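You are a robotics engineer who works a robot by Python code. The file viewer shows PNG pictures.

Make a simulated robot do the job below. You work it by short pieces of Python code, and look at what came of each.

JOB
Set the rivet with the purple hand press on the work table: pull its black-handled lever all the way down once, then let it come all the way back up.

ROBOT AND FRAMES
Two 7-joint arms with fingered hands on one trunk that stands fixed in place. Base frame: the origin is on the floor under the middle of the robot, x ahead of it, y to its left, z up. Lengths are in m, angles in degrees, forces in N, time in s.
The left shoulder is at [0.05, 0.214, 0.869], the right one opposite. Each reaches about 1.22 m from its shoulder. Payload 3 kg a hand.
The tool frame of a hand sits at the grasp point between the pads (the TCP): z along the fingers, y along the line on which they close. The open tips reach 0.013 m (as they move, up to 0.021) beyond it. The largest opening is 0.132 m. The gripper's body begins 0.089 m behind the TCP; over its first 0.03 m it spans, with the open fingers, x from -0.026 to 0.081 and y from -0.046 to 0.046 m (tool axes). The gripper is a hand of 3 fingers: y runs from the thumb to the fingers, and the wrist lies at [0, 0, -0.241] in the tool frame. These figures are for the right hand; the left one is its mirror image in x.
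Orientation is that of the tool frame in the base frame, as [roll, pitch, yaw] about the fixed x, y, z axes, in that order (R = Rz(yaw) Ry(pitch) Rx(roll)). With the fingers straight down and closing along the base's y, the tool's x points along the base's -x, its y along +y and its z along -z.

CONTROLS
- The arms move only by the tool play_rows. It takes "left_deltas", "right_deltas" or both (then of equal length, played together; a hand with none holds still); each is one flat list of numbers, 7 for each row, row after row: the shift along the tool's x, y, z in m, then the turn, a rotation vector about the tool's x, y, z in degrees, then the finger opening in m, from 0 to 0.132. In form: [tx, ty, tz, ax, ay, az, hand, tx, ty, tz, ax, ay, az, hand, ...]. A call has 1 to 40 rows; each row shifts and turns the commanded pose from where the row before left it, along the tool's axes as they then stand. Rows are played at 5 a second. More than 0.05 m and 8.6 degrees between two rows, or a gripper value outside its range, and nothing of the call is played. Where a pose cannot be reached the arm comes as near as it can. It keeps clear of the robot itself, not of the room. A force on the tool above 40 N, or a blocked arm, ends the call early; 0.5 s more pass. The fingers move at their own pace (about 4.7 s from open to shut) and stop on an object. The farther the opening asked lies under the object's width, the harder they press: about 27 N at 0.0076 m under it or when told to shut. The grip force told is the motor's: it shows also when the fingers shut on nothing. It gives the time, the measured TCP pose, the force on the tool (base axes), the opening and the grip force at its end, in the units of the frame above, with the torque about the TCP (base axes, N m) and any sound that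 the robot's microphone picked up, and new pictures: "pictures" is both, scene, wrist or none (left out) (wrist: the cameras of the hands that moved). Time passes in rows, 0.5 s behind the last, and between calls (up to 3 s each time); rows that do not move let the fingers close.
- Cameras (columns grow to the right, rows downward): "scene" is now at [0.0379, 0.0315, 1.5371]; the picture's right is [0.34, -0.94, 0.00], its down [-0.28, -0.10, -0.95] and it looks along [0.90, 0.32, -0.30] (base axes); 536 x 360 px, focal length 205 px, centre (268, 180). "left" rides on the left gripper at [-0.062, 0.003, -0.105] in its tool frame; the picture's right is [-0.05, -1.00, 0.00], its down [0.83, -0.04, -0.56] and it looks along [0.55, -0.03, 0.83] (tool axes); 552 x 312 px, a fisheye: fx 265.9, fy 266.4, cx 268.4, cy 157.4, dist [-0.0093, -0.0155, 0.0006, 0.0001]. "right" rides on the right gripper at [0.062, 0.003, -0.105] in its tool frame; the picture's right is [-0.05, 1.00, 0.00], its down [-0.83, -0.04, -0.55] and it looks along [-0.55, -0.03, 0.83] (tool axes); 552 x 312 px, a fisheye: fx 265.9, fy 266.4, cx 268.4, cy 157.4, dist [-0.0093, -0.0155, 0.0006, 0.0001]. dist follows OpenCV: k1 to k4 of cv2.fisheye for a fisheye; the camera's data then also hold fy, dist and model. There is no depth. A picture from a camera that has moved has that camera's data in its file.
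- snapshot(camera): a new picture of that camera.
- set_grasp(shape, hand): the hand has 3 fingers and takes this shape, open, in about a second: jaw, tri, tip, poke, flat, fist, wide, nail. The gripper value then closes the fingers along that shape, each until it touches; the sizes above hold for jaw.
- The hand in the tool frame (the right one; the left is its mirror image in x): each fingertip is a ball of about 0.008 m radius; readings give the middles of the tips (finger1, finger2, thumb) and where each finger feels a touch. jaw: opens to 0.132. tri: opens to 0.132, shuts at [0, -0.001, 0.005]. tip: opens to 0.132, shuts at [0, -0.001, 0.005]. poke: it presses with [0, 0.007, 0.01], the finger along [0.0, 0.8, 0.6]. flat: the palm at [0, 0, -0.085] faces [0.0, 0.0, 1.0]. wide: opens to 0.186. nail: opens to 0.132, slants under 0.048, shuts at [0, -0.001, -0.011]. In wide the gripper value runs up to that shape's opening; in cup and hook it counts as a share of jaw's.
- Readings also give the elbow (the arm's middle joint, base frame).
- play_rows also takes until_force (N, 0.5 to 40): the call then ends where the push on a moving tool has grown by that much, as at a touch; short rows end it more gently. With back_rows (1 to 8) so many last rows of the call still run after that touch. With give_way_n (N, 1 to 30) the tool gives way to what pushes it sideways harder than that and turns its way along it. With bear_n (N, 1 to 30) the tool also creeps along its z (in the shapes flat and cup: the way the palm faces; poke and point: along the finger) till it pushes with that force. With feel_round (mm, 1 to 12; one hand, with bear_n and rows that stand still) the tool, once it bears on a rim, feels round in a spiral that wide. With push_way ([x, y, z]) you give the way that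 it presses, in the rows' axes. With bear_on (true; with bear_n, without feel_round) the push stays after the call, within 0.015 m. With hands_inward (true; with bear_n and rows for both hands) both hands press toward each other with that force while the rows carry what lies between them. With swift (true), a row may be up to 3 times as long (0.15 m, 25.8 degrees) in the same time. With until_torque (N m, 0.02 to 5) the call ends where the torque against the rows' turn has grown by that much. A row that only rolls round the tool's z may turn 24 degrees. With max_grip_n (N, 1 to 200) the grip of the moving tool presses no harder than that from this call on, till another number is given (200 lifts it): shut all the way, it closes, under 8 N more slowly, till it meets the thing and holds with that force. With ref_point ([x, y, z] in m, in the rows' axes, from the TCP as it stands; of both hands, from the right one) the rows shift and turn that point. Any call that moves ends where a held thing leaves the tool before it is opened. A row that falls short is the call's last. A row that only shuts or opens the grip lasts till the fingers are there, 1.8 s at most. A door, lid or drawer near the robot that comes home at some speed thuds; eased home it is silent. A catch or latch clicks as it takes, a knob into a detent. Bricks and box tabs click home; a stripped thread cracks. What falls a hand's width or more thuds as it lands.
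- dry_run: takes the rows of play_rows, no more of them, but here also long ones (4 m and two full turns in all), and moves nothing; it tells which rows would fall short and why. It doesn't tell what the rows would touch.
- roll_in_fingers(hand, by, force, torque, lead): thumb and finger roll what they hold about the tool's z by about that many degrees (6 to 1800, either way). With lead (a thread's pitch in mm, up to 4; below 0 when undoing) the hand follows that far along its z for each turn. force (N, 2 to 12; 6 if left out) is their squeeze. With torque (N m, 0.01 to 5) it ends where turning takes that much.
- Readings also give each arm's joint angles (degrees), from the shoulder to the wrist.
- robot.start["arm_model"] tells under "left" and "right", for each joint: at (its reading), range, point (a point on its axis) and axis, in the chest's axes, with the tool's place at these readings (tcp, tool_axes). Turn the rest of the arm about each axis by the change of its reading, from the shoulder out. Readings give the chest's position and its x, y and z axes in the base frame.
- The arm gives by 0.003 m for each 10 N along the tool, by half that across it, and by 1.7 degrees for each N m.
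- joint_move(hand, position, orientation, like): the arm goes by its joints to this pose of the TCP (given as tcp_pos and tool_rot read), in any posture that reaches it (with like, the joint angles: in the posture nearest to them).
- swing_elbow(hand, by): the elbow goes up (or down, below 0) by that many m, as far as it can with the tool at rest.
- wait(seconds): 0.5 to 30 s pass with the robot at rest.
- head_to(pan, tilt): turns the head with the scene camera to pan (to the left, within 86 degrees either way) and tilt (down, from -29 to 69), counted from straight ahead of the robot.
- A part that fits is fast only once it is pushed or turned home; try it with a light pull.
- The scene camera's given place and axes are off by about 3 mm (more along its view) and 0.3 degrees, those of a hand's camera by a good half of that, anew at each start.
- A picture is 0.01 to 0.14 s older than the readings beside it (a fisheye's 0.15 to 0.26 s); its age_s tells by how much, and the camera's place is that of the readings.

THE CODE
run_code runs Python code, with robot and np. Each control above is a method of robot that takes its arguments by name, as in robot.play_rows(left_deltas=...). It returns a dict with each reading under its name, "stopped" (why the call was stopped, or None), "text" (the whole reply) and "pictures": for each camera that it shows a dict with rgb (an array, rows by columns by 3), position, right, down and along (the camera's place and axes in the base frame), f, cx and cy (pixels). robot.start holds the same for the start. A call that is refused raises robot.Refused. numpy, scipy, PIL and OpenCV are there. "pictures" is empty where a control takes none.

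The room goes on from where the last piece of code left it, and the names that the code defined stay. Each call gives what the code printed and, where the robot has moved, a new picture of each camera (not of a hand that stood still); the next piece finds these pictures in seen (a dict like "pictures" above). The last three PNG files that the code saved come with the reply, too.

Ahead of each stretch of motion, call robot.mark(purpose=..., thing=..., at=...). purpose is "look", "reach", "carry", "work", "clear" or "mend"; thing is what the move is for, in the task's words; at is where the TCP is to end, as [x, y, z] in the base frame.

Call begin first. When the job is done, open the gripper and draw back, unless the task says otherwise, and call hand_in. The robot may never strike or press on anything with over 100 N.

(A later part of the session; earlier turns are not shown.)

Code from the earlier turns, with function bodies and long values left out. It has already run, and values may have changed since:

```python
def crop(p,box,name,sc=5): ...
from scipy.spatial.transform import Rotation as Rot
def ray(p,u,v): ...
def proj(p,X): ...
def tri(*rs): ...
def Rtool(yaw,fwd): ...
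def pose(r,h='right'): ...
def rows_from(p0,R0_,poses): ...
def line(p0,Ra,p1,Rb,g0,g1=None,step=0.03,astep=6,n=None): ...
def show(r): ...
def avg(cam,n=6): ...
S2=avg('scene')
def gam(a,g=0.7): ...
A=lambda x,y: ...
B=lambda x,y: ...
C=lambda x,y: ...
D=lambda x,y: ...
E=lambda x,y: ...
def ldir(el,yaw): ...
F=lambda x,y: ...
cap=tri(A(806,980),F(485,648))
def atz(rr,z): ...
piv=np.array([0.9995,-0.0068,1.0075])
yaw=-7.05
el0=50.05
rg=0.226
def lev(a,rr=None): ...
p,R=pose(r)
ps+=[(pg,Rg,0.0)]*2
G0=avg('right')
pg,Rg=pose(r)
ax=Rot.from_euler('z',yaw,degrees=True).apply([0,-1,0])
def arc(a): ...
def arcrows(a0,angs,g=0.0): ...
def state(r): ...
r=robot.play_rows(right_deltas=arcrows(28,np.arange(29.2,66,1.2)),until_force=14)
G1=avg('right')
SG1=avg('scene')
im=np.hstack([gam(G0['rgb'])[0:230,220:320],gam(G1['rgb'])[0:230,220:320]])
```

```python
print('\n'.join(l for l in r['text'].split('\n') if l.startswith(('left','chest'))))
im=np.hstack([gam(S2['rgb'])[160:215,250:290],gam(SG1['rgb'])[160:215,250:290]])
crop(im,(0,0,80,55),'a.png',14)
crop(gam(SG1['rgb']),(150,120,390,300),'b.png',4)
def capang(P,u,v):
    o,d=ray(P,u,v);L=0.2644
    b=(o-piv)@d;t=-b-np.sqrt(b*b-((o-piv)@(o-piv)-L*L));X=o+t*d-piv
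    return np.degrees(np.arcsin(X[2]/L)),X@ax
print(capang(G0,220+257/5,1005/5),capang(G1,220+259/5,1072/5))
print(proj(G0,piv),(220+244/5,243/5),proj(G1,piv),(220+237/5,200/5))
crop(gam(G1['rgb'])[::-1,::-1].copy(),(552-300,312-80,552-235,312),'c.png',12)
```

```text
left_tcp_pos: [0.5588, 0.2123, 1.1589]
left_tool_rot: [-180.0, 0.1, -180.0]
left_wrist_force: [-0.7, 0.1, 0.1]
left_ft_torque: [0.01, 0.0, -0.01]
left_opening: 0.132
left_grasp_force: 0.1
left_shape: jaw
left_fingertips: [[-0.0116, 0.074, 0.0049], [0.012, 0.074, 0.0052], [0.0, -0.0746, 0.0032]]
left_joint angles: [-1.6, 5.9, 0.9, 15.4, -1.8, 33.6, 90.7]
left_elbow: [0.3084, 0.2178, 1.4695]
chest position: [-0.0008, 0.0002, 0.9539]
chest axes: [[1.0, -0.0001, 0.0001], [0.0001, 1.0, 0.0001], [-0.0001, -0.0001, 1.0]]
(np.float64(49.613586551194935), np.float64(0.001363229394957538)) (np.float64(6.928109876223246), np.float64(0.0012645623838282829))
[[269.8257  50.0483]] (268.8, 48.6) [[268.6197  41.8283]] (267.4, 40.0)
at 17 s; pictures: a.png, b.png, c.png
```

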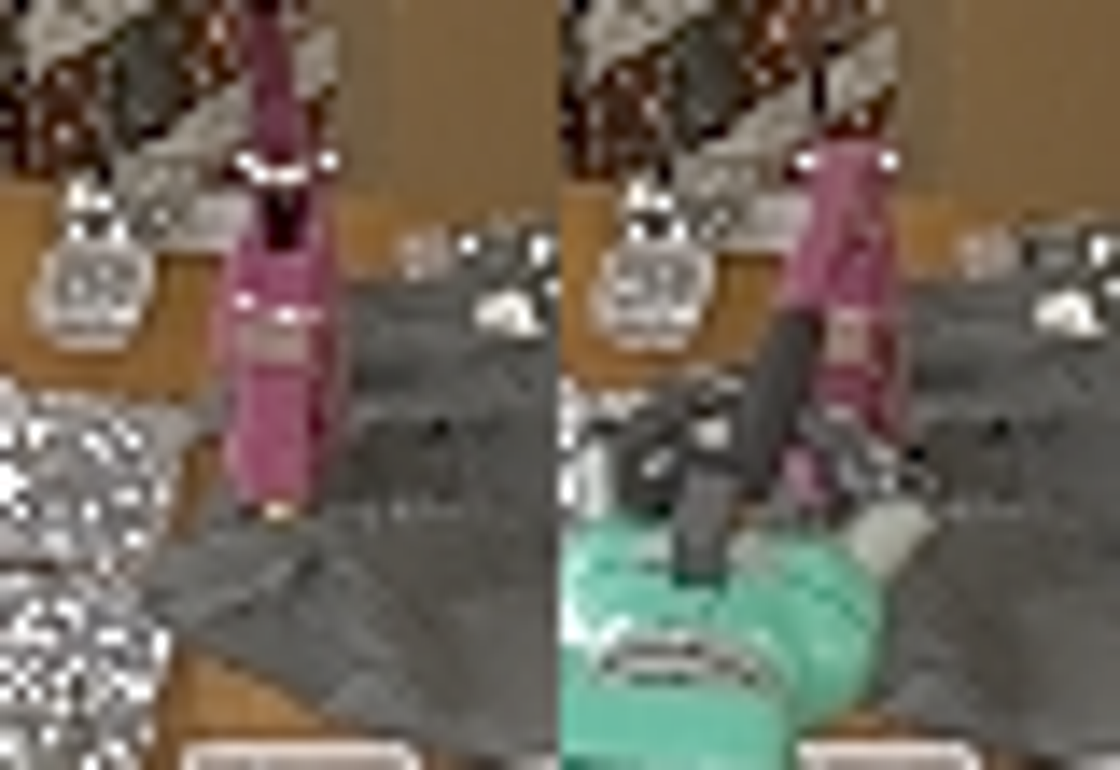

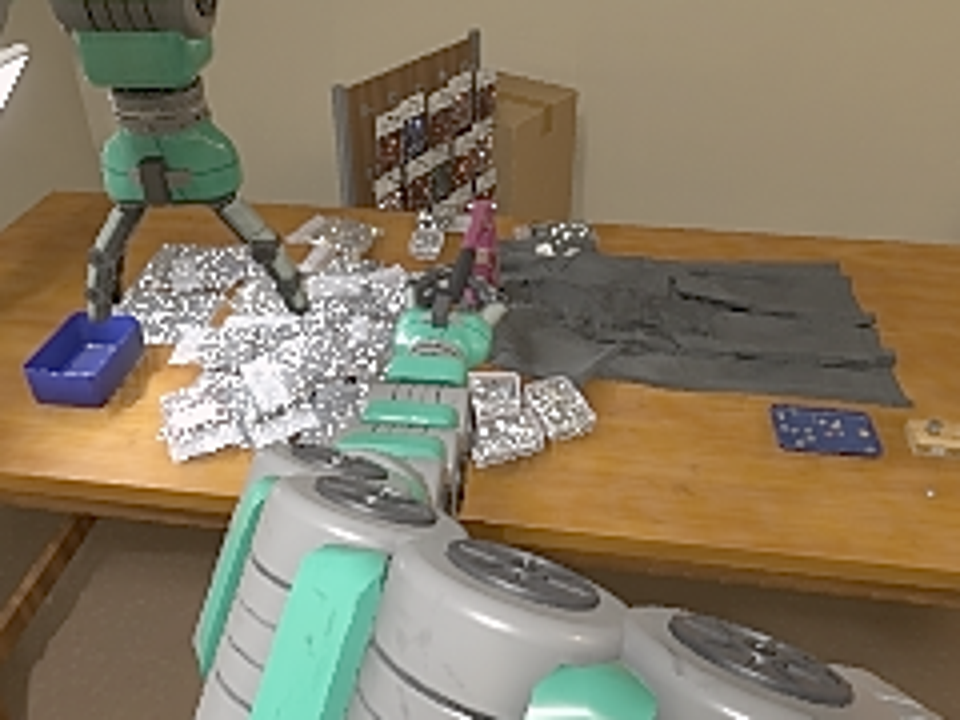

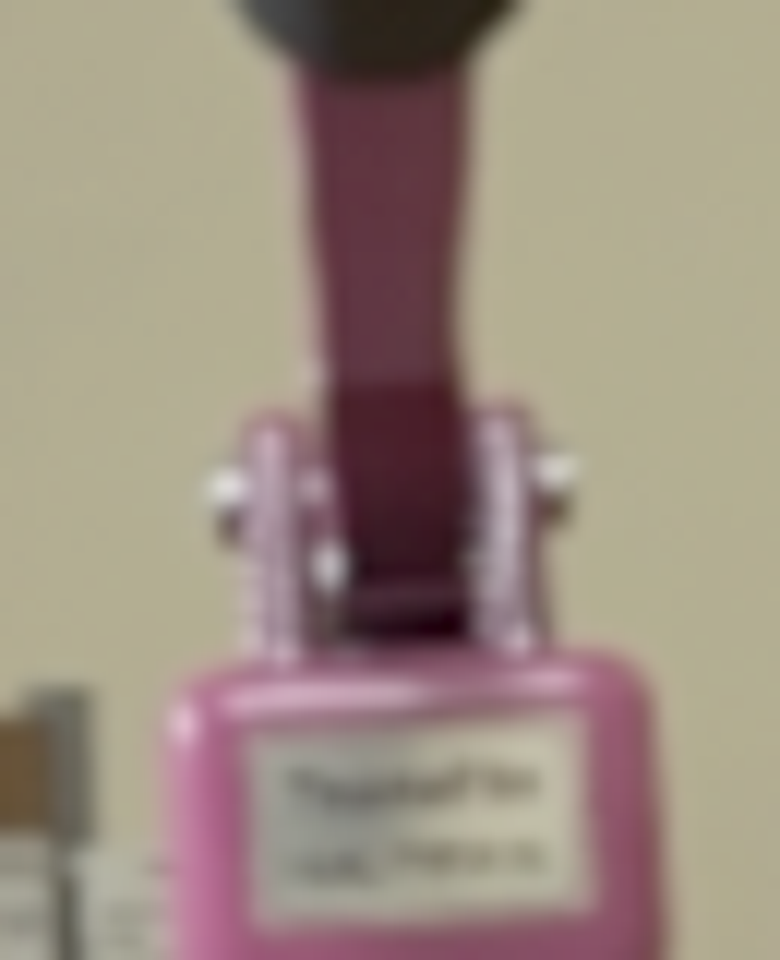

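```python
def arc_from(r,angs,g=0.0,unrot=0):
    p,R=pose(r);ps=[]
    for b in angs:
        Q=Rot.from_rotvec(ax*np.radians(b));Q2=Rot.from_rotvec(ax*np.radians(b-unrot*b/angs[-1]))
        ps.append((piv+Q.apply(p-piv),Q2*R,g))
    return rows_from(p,R,ps),ps[-1][0]
rows,pe=arc_from(r,[0.6,1.2,1.8,2.3,2.8,3.2,3.5],unrot=2.5)
robot.mark(purpose='work',thing='black-handled lever of the press',at=list(pe))
r=robot.play_rows(right_deltas=rows,until_force=20)
a=state(r)
G2=avg('right',3)
im=np.hstack([gam(G1['rgb'])[0:260,220:320],gam(G2['rgb'])[0:260,220:320]])
crop(im,(0,0,200,260),'a.png',5)
```

```text
stopped stopped in row 7 (right hand): the held thing left the tool; the commanded pose is now the measured one | angle 48.35 rot 48.23 rad 0.2247 side 0.0023 F tool [ 0.1212 -0.2719 -0.5669] T tool [ 0.041   0.0065 -0.0296]
t: 18.7
right_tcp_pos: [0.7763, 0.0185, 1.0142]
right_tool_rot: [-169.6, 88.0, -176.7]
right_wrist_force: [-0.6, -0.2, -0.1]
right_ft_torque: [-0.03, 0.01, -0.04]
right_opening: 0.001
right_grasp_force: 0.0
right_shape: jaw
right_fingertips: [[0.0113, -0.0017, 0.0007], [-0.012, 0.0019, 0.0023], [0.0004, -0.0074, 0.0026]]
right_joint angles: [-18.4, 12.4, -29.1, 28.0, -106.2, 14.7, 91.6]
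right_elbow: [0.3047, 0.083, 1.1852]
right joints allow a turn about the tool's z of: [120.0, -260.0]
stopped in row 7 (right hand): the held thing left the tool; the commanded pose is now the measured one
at 19 s; pictures: scene, right, a.png
```

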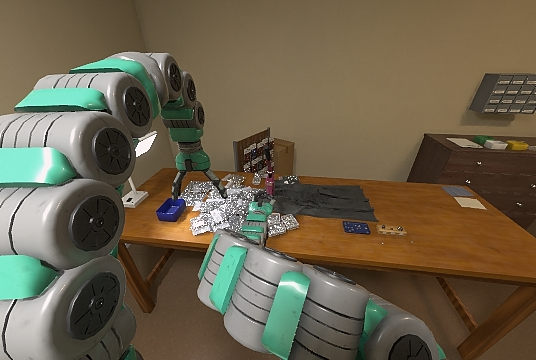

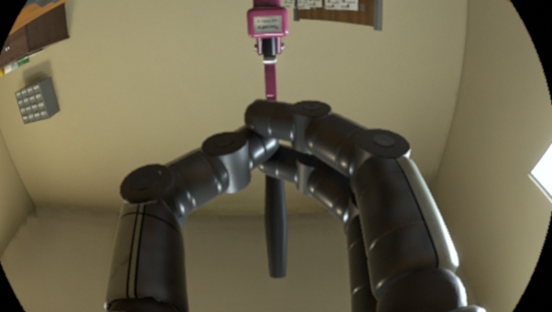

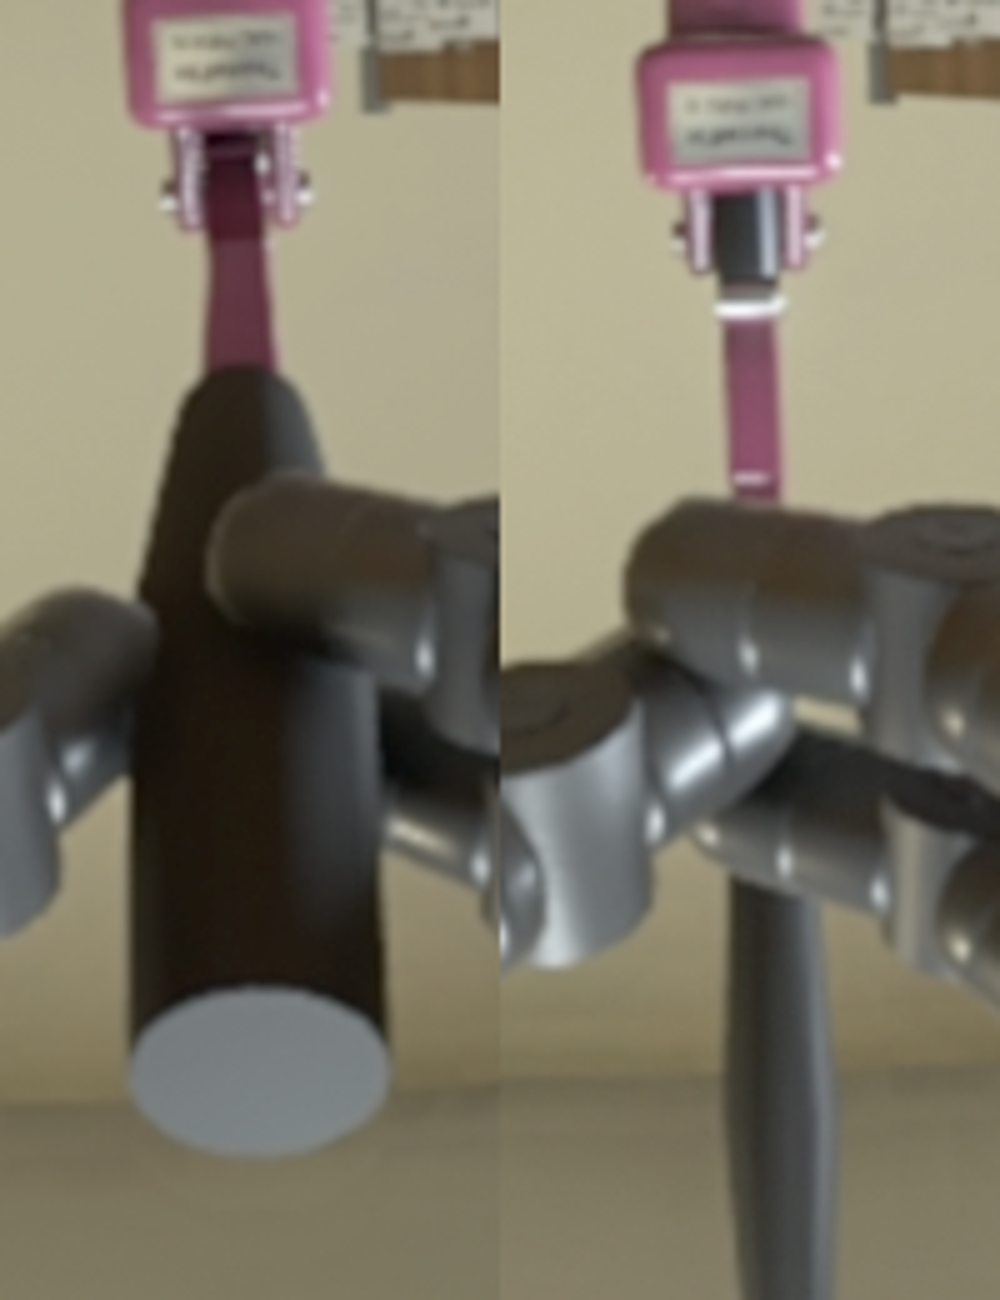

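```python
SG2=avg('scene');G2=avg('right',8)
ramxy=np.array([0.974,-0.0036])
fw=ldir(0,yaw)
def zat(P,u,v,off=0):
    o,d=ray(P,u,v);t=((np.r_[ramxy,0]+off*fw-o)@fw)/(d@fw);return o+t*d
print('collar up',zat(G2,270,305/5,0.009),'ram top',zat(G2,270,285/5,0.008),'edge',zat(G2,270,190/5,0.008))
print('collar down',zat(G1,267,150/5,0.009),'edge',zat(G1,267,128/5,0.008))
print('pins',zat(G1,267.4,40,-0.0257),zat(G2,269.4,47,-0.0257))
im=np.hstack([gam(G1['rgb'],0.5)[0:75,240:300][::-1,::-1],gam(G2['rgb'],0.5)[7:82,240:300][::-1,::-1]])
crop(im,(0,0,120,75),'a.png',12)
im=np.hstack([gam(S2['rgb'])[138:205,245:295],gam(SG2['rgb'])[138:205,245:295]])
crop(im,(0,0,100,67),'b.png',13)
im=np.vstack([gam(S2['rgb'])[110:280,110:430],gam(SG2['rgb'])[110:280,110:430]])
crop(im,(0,0,320,340),'c.png',4)
print(proj(G2,cap[0]))
```

```text
collar up [ 0.965  -0.0027  1.0134] ram top [ 0.9661 -0.0026  1.009 ] edge [ 0.9662 -0.0016  0.9871]
collar down [ 0.9649 -0.0035  0.9907] edge [ 0.966  -0.0034  0.9858]
pins [ 0.9993 -0.0082  1.0051] [ 0.9995 -0.0069  1.0021]
[[278.4644 276.7501]]
at 19 s; pictures: a.png, b.png, c.png
```

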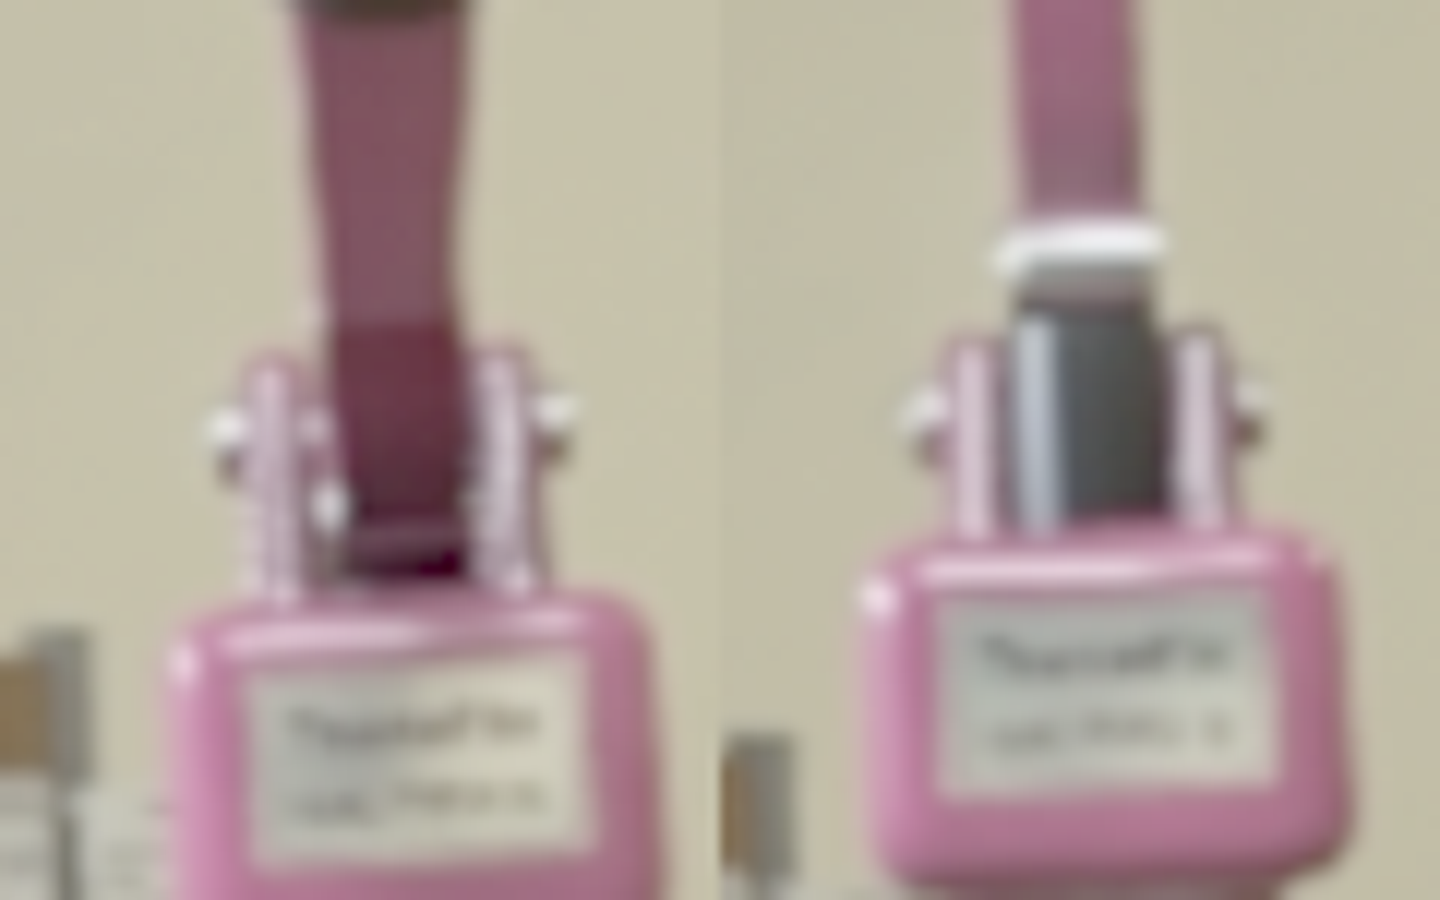

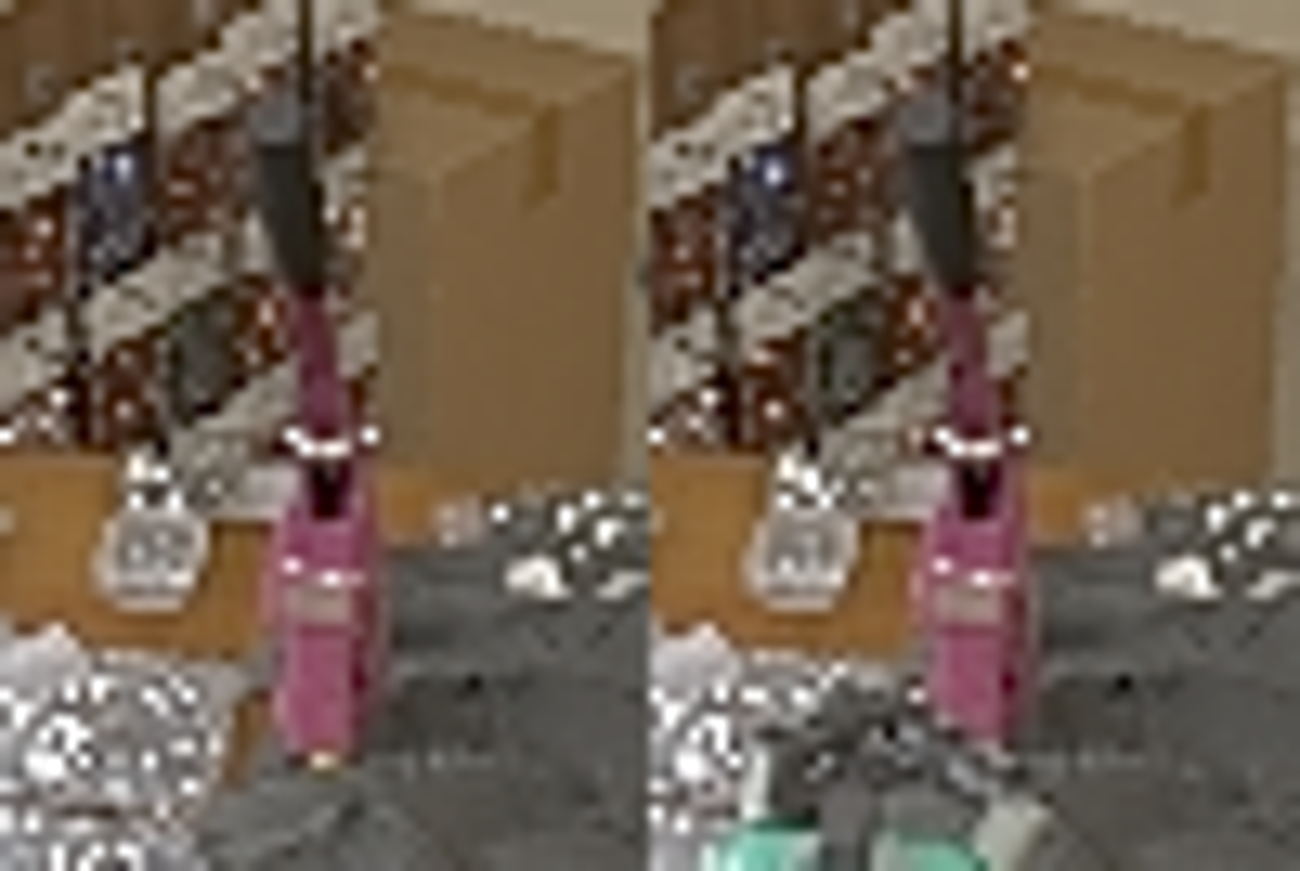

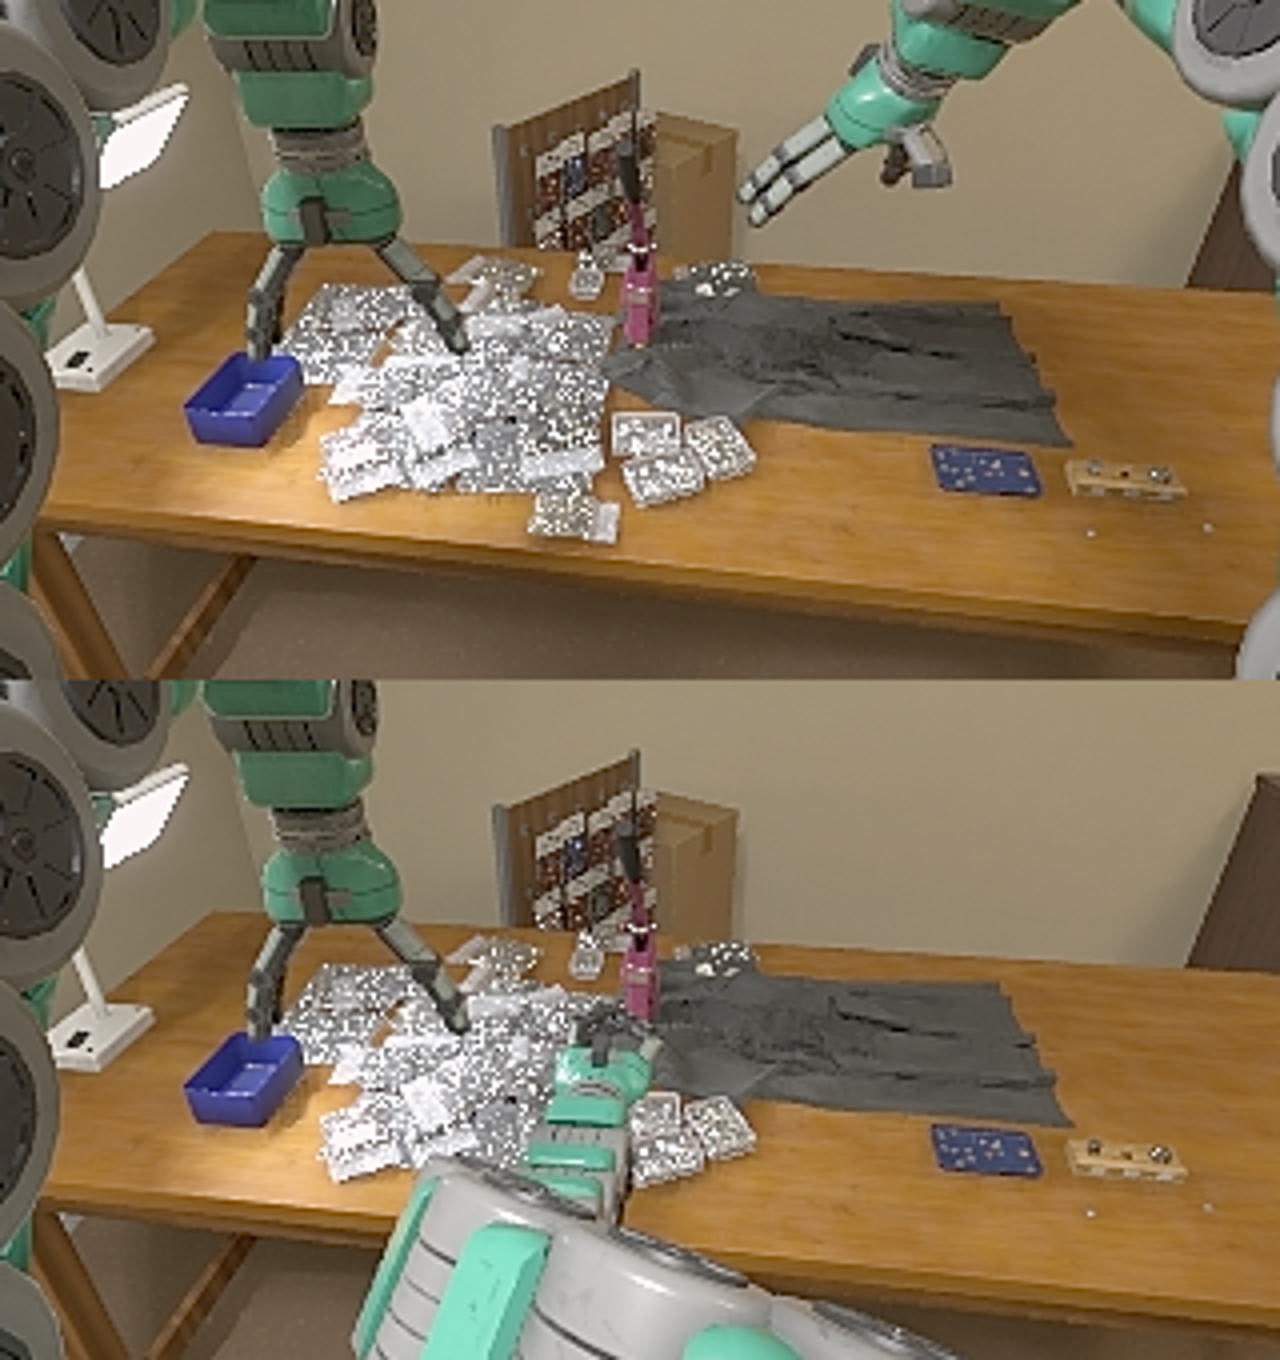

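```python
p,R=pose(r)
p3=np.array([0.69,-0.12,1.0]);R3=Rtool(5,55)
rows=rows_from(p,R,line(p,R,p3,R3,0.132,n=14))
dr=robot.dry_run(right_deltas=rows)['text'];print(dr)
if 'every row' in dr:
    robot.mark(purpose='clear',thing='black-handled lever of the press',at=list(p3))
    r=robot.play_rows(right_deltas=rows);print(r['text'])
    G3=avg('right',10);SG3=avg('scene')
    u,v=proj(G3,[0.974,-0.0036,0.87])[0];print(u,v)
    for z in np.arange(0.80,0.905,0.01): print(round(z,2),proj(G3,[0.974,-0.0036,z])[0])
    u0,v0=int(u)-45,max(0,int(v)-50)
    print(u0,v0)
    crop(gam(G3['rgb']),(u0,v0,u0+90,v0+90),'a.png',12)
    print('cap',proj(G3,cap[0]))
```

```text
every row is in reach
right fingertips at the last pose, as now bent (base frame): [[0.684, -0.123, 0.99], [0.699, -0.117, 1.008], [0.692, -0.127, 0.999]]
t: 22.0
left_tcp_pos: [0.5589, 0.2123, 1.1588]
left_tool_rot: [-180.0, 0.1, -180.0]
left_wrist_force: [-0.2, -0.3, -0.2]
left_ft_torque: [-0.01, 0.03, -0.02]
left_opening: 0.132
left_grasp_force: 0.0
left_shape: jaw
left_fingertips: [[-0.0116, 0.074, 0.0049], [0.012, 0.074, 0.0052], [0.0, -0.0746, 0.0032]]
left_joint angles: [-1.6, 5.9, 0.9, 15.4, -1.8, 33.6, 90.7]
left_elbow: [0.3084, 0.2178, 1.4695]
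right_tcp_pos: [0.6903, -0.1201, 1.0003]
right_tool_rot: [-179.8, 55.2, -174.5]
right_wrist_force: [-0.2, 0.7, -0.4]
right_ft_torque: [0.02, 0.0, 0.0]
right_opening: 0.1317
right_grasp_force: 0.0
right_shape: jaw
right_fingertips: [[0.0118, 0.0741, 0.0049], [-0.0116, 0.0742, 0.0054], [-0.0002, -0.0743, 0.0046]]
right_joint angles: [-11.0, 4.2, 2.1, 33.4, -163.1, 7.5, 73.7]
right_elbow: [0.3145, -0.1753, 1.3616]
right joints allow a turn about the tool's z of: [170.0, -250.0]
chest position: [-0.0007, 0.0002, 0.9539]
chest axes: [[1.0, 0.0, 0.0], [0.0, 1.0, 0.0], [0.0, 0.0, 1.0]]
head pan, tilt: [0.1, 30.0]
326.14948232721866 74.58459367059605
0.8 [322.0724  36.9884]
0.81 [322.6803  42.0682]
0.82 [323.2814  47.2482]
0.83 [323.8747  52.5269]
0.84 [324.4593  57.9025]
0.85 [325.034   63.3724]
0.86 [325.5978  68.9342]
0.87 [326.1495  74.5846]
0.88 [326.6881  80.3202]
0.89 [327.2124  86.137 ]
0.9 [327.7215  92.0308]
281 24
cap [[376.9492 319.3692]]
at 22 s; pictures: scene, right, a.png
```

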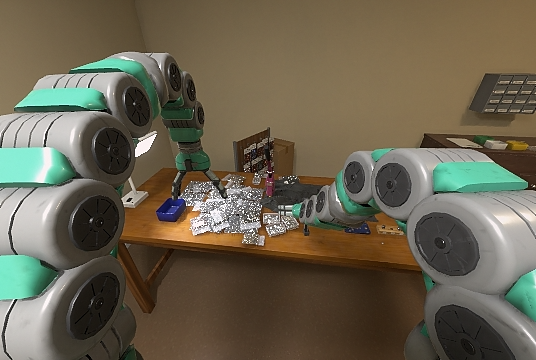

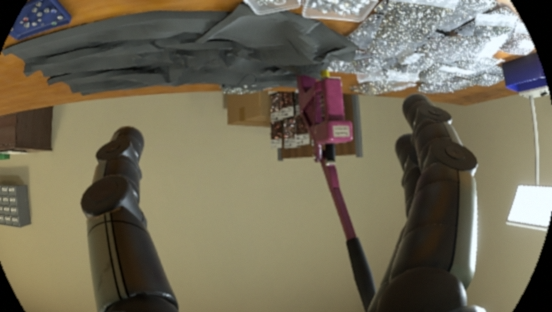

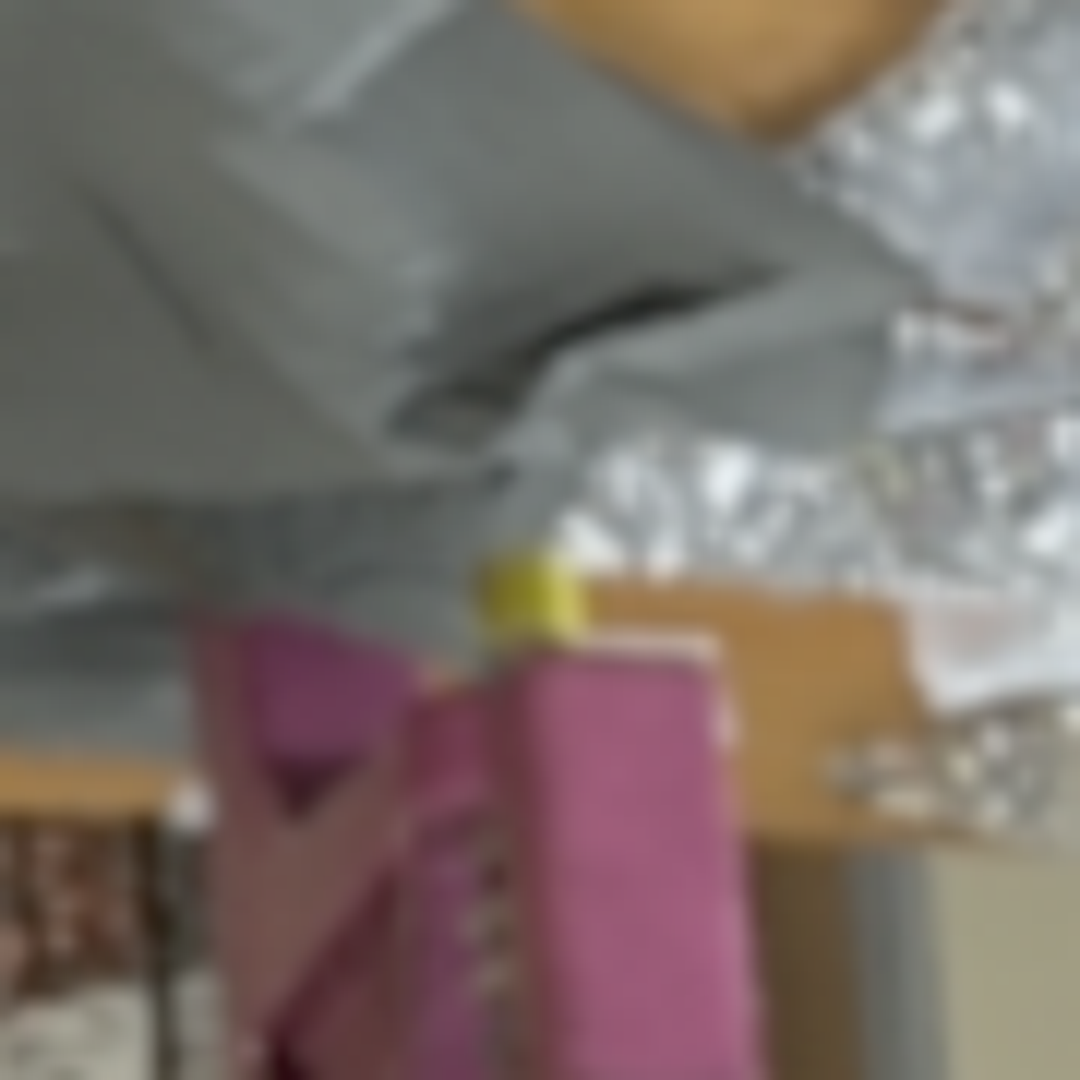

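Request:
hand_in()

```text
Handed in.
```

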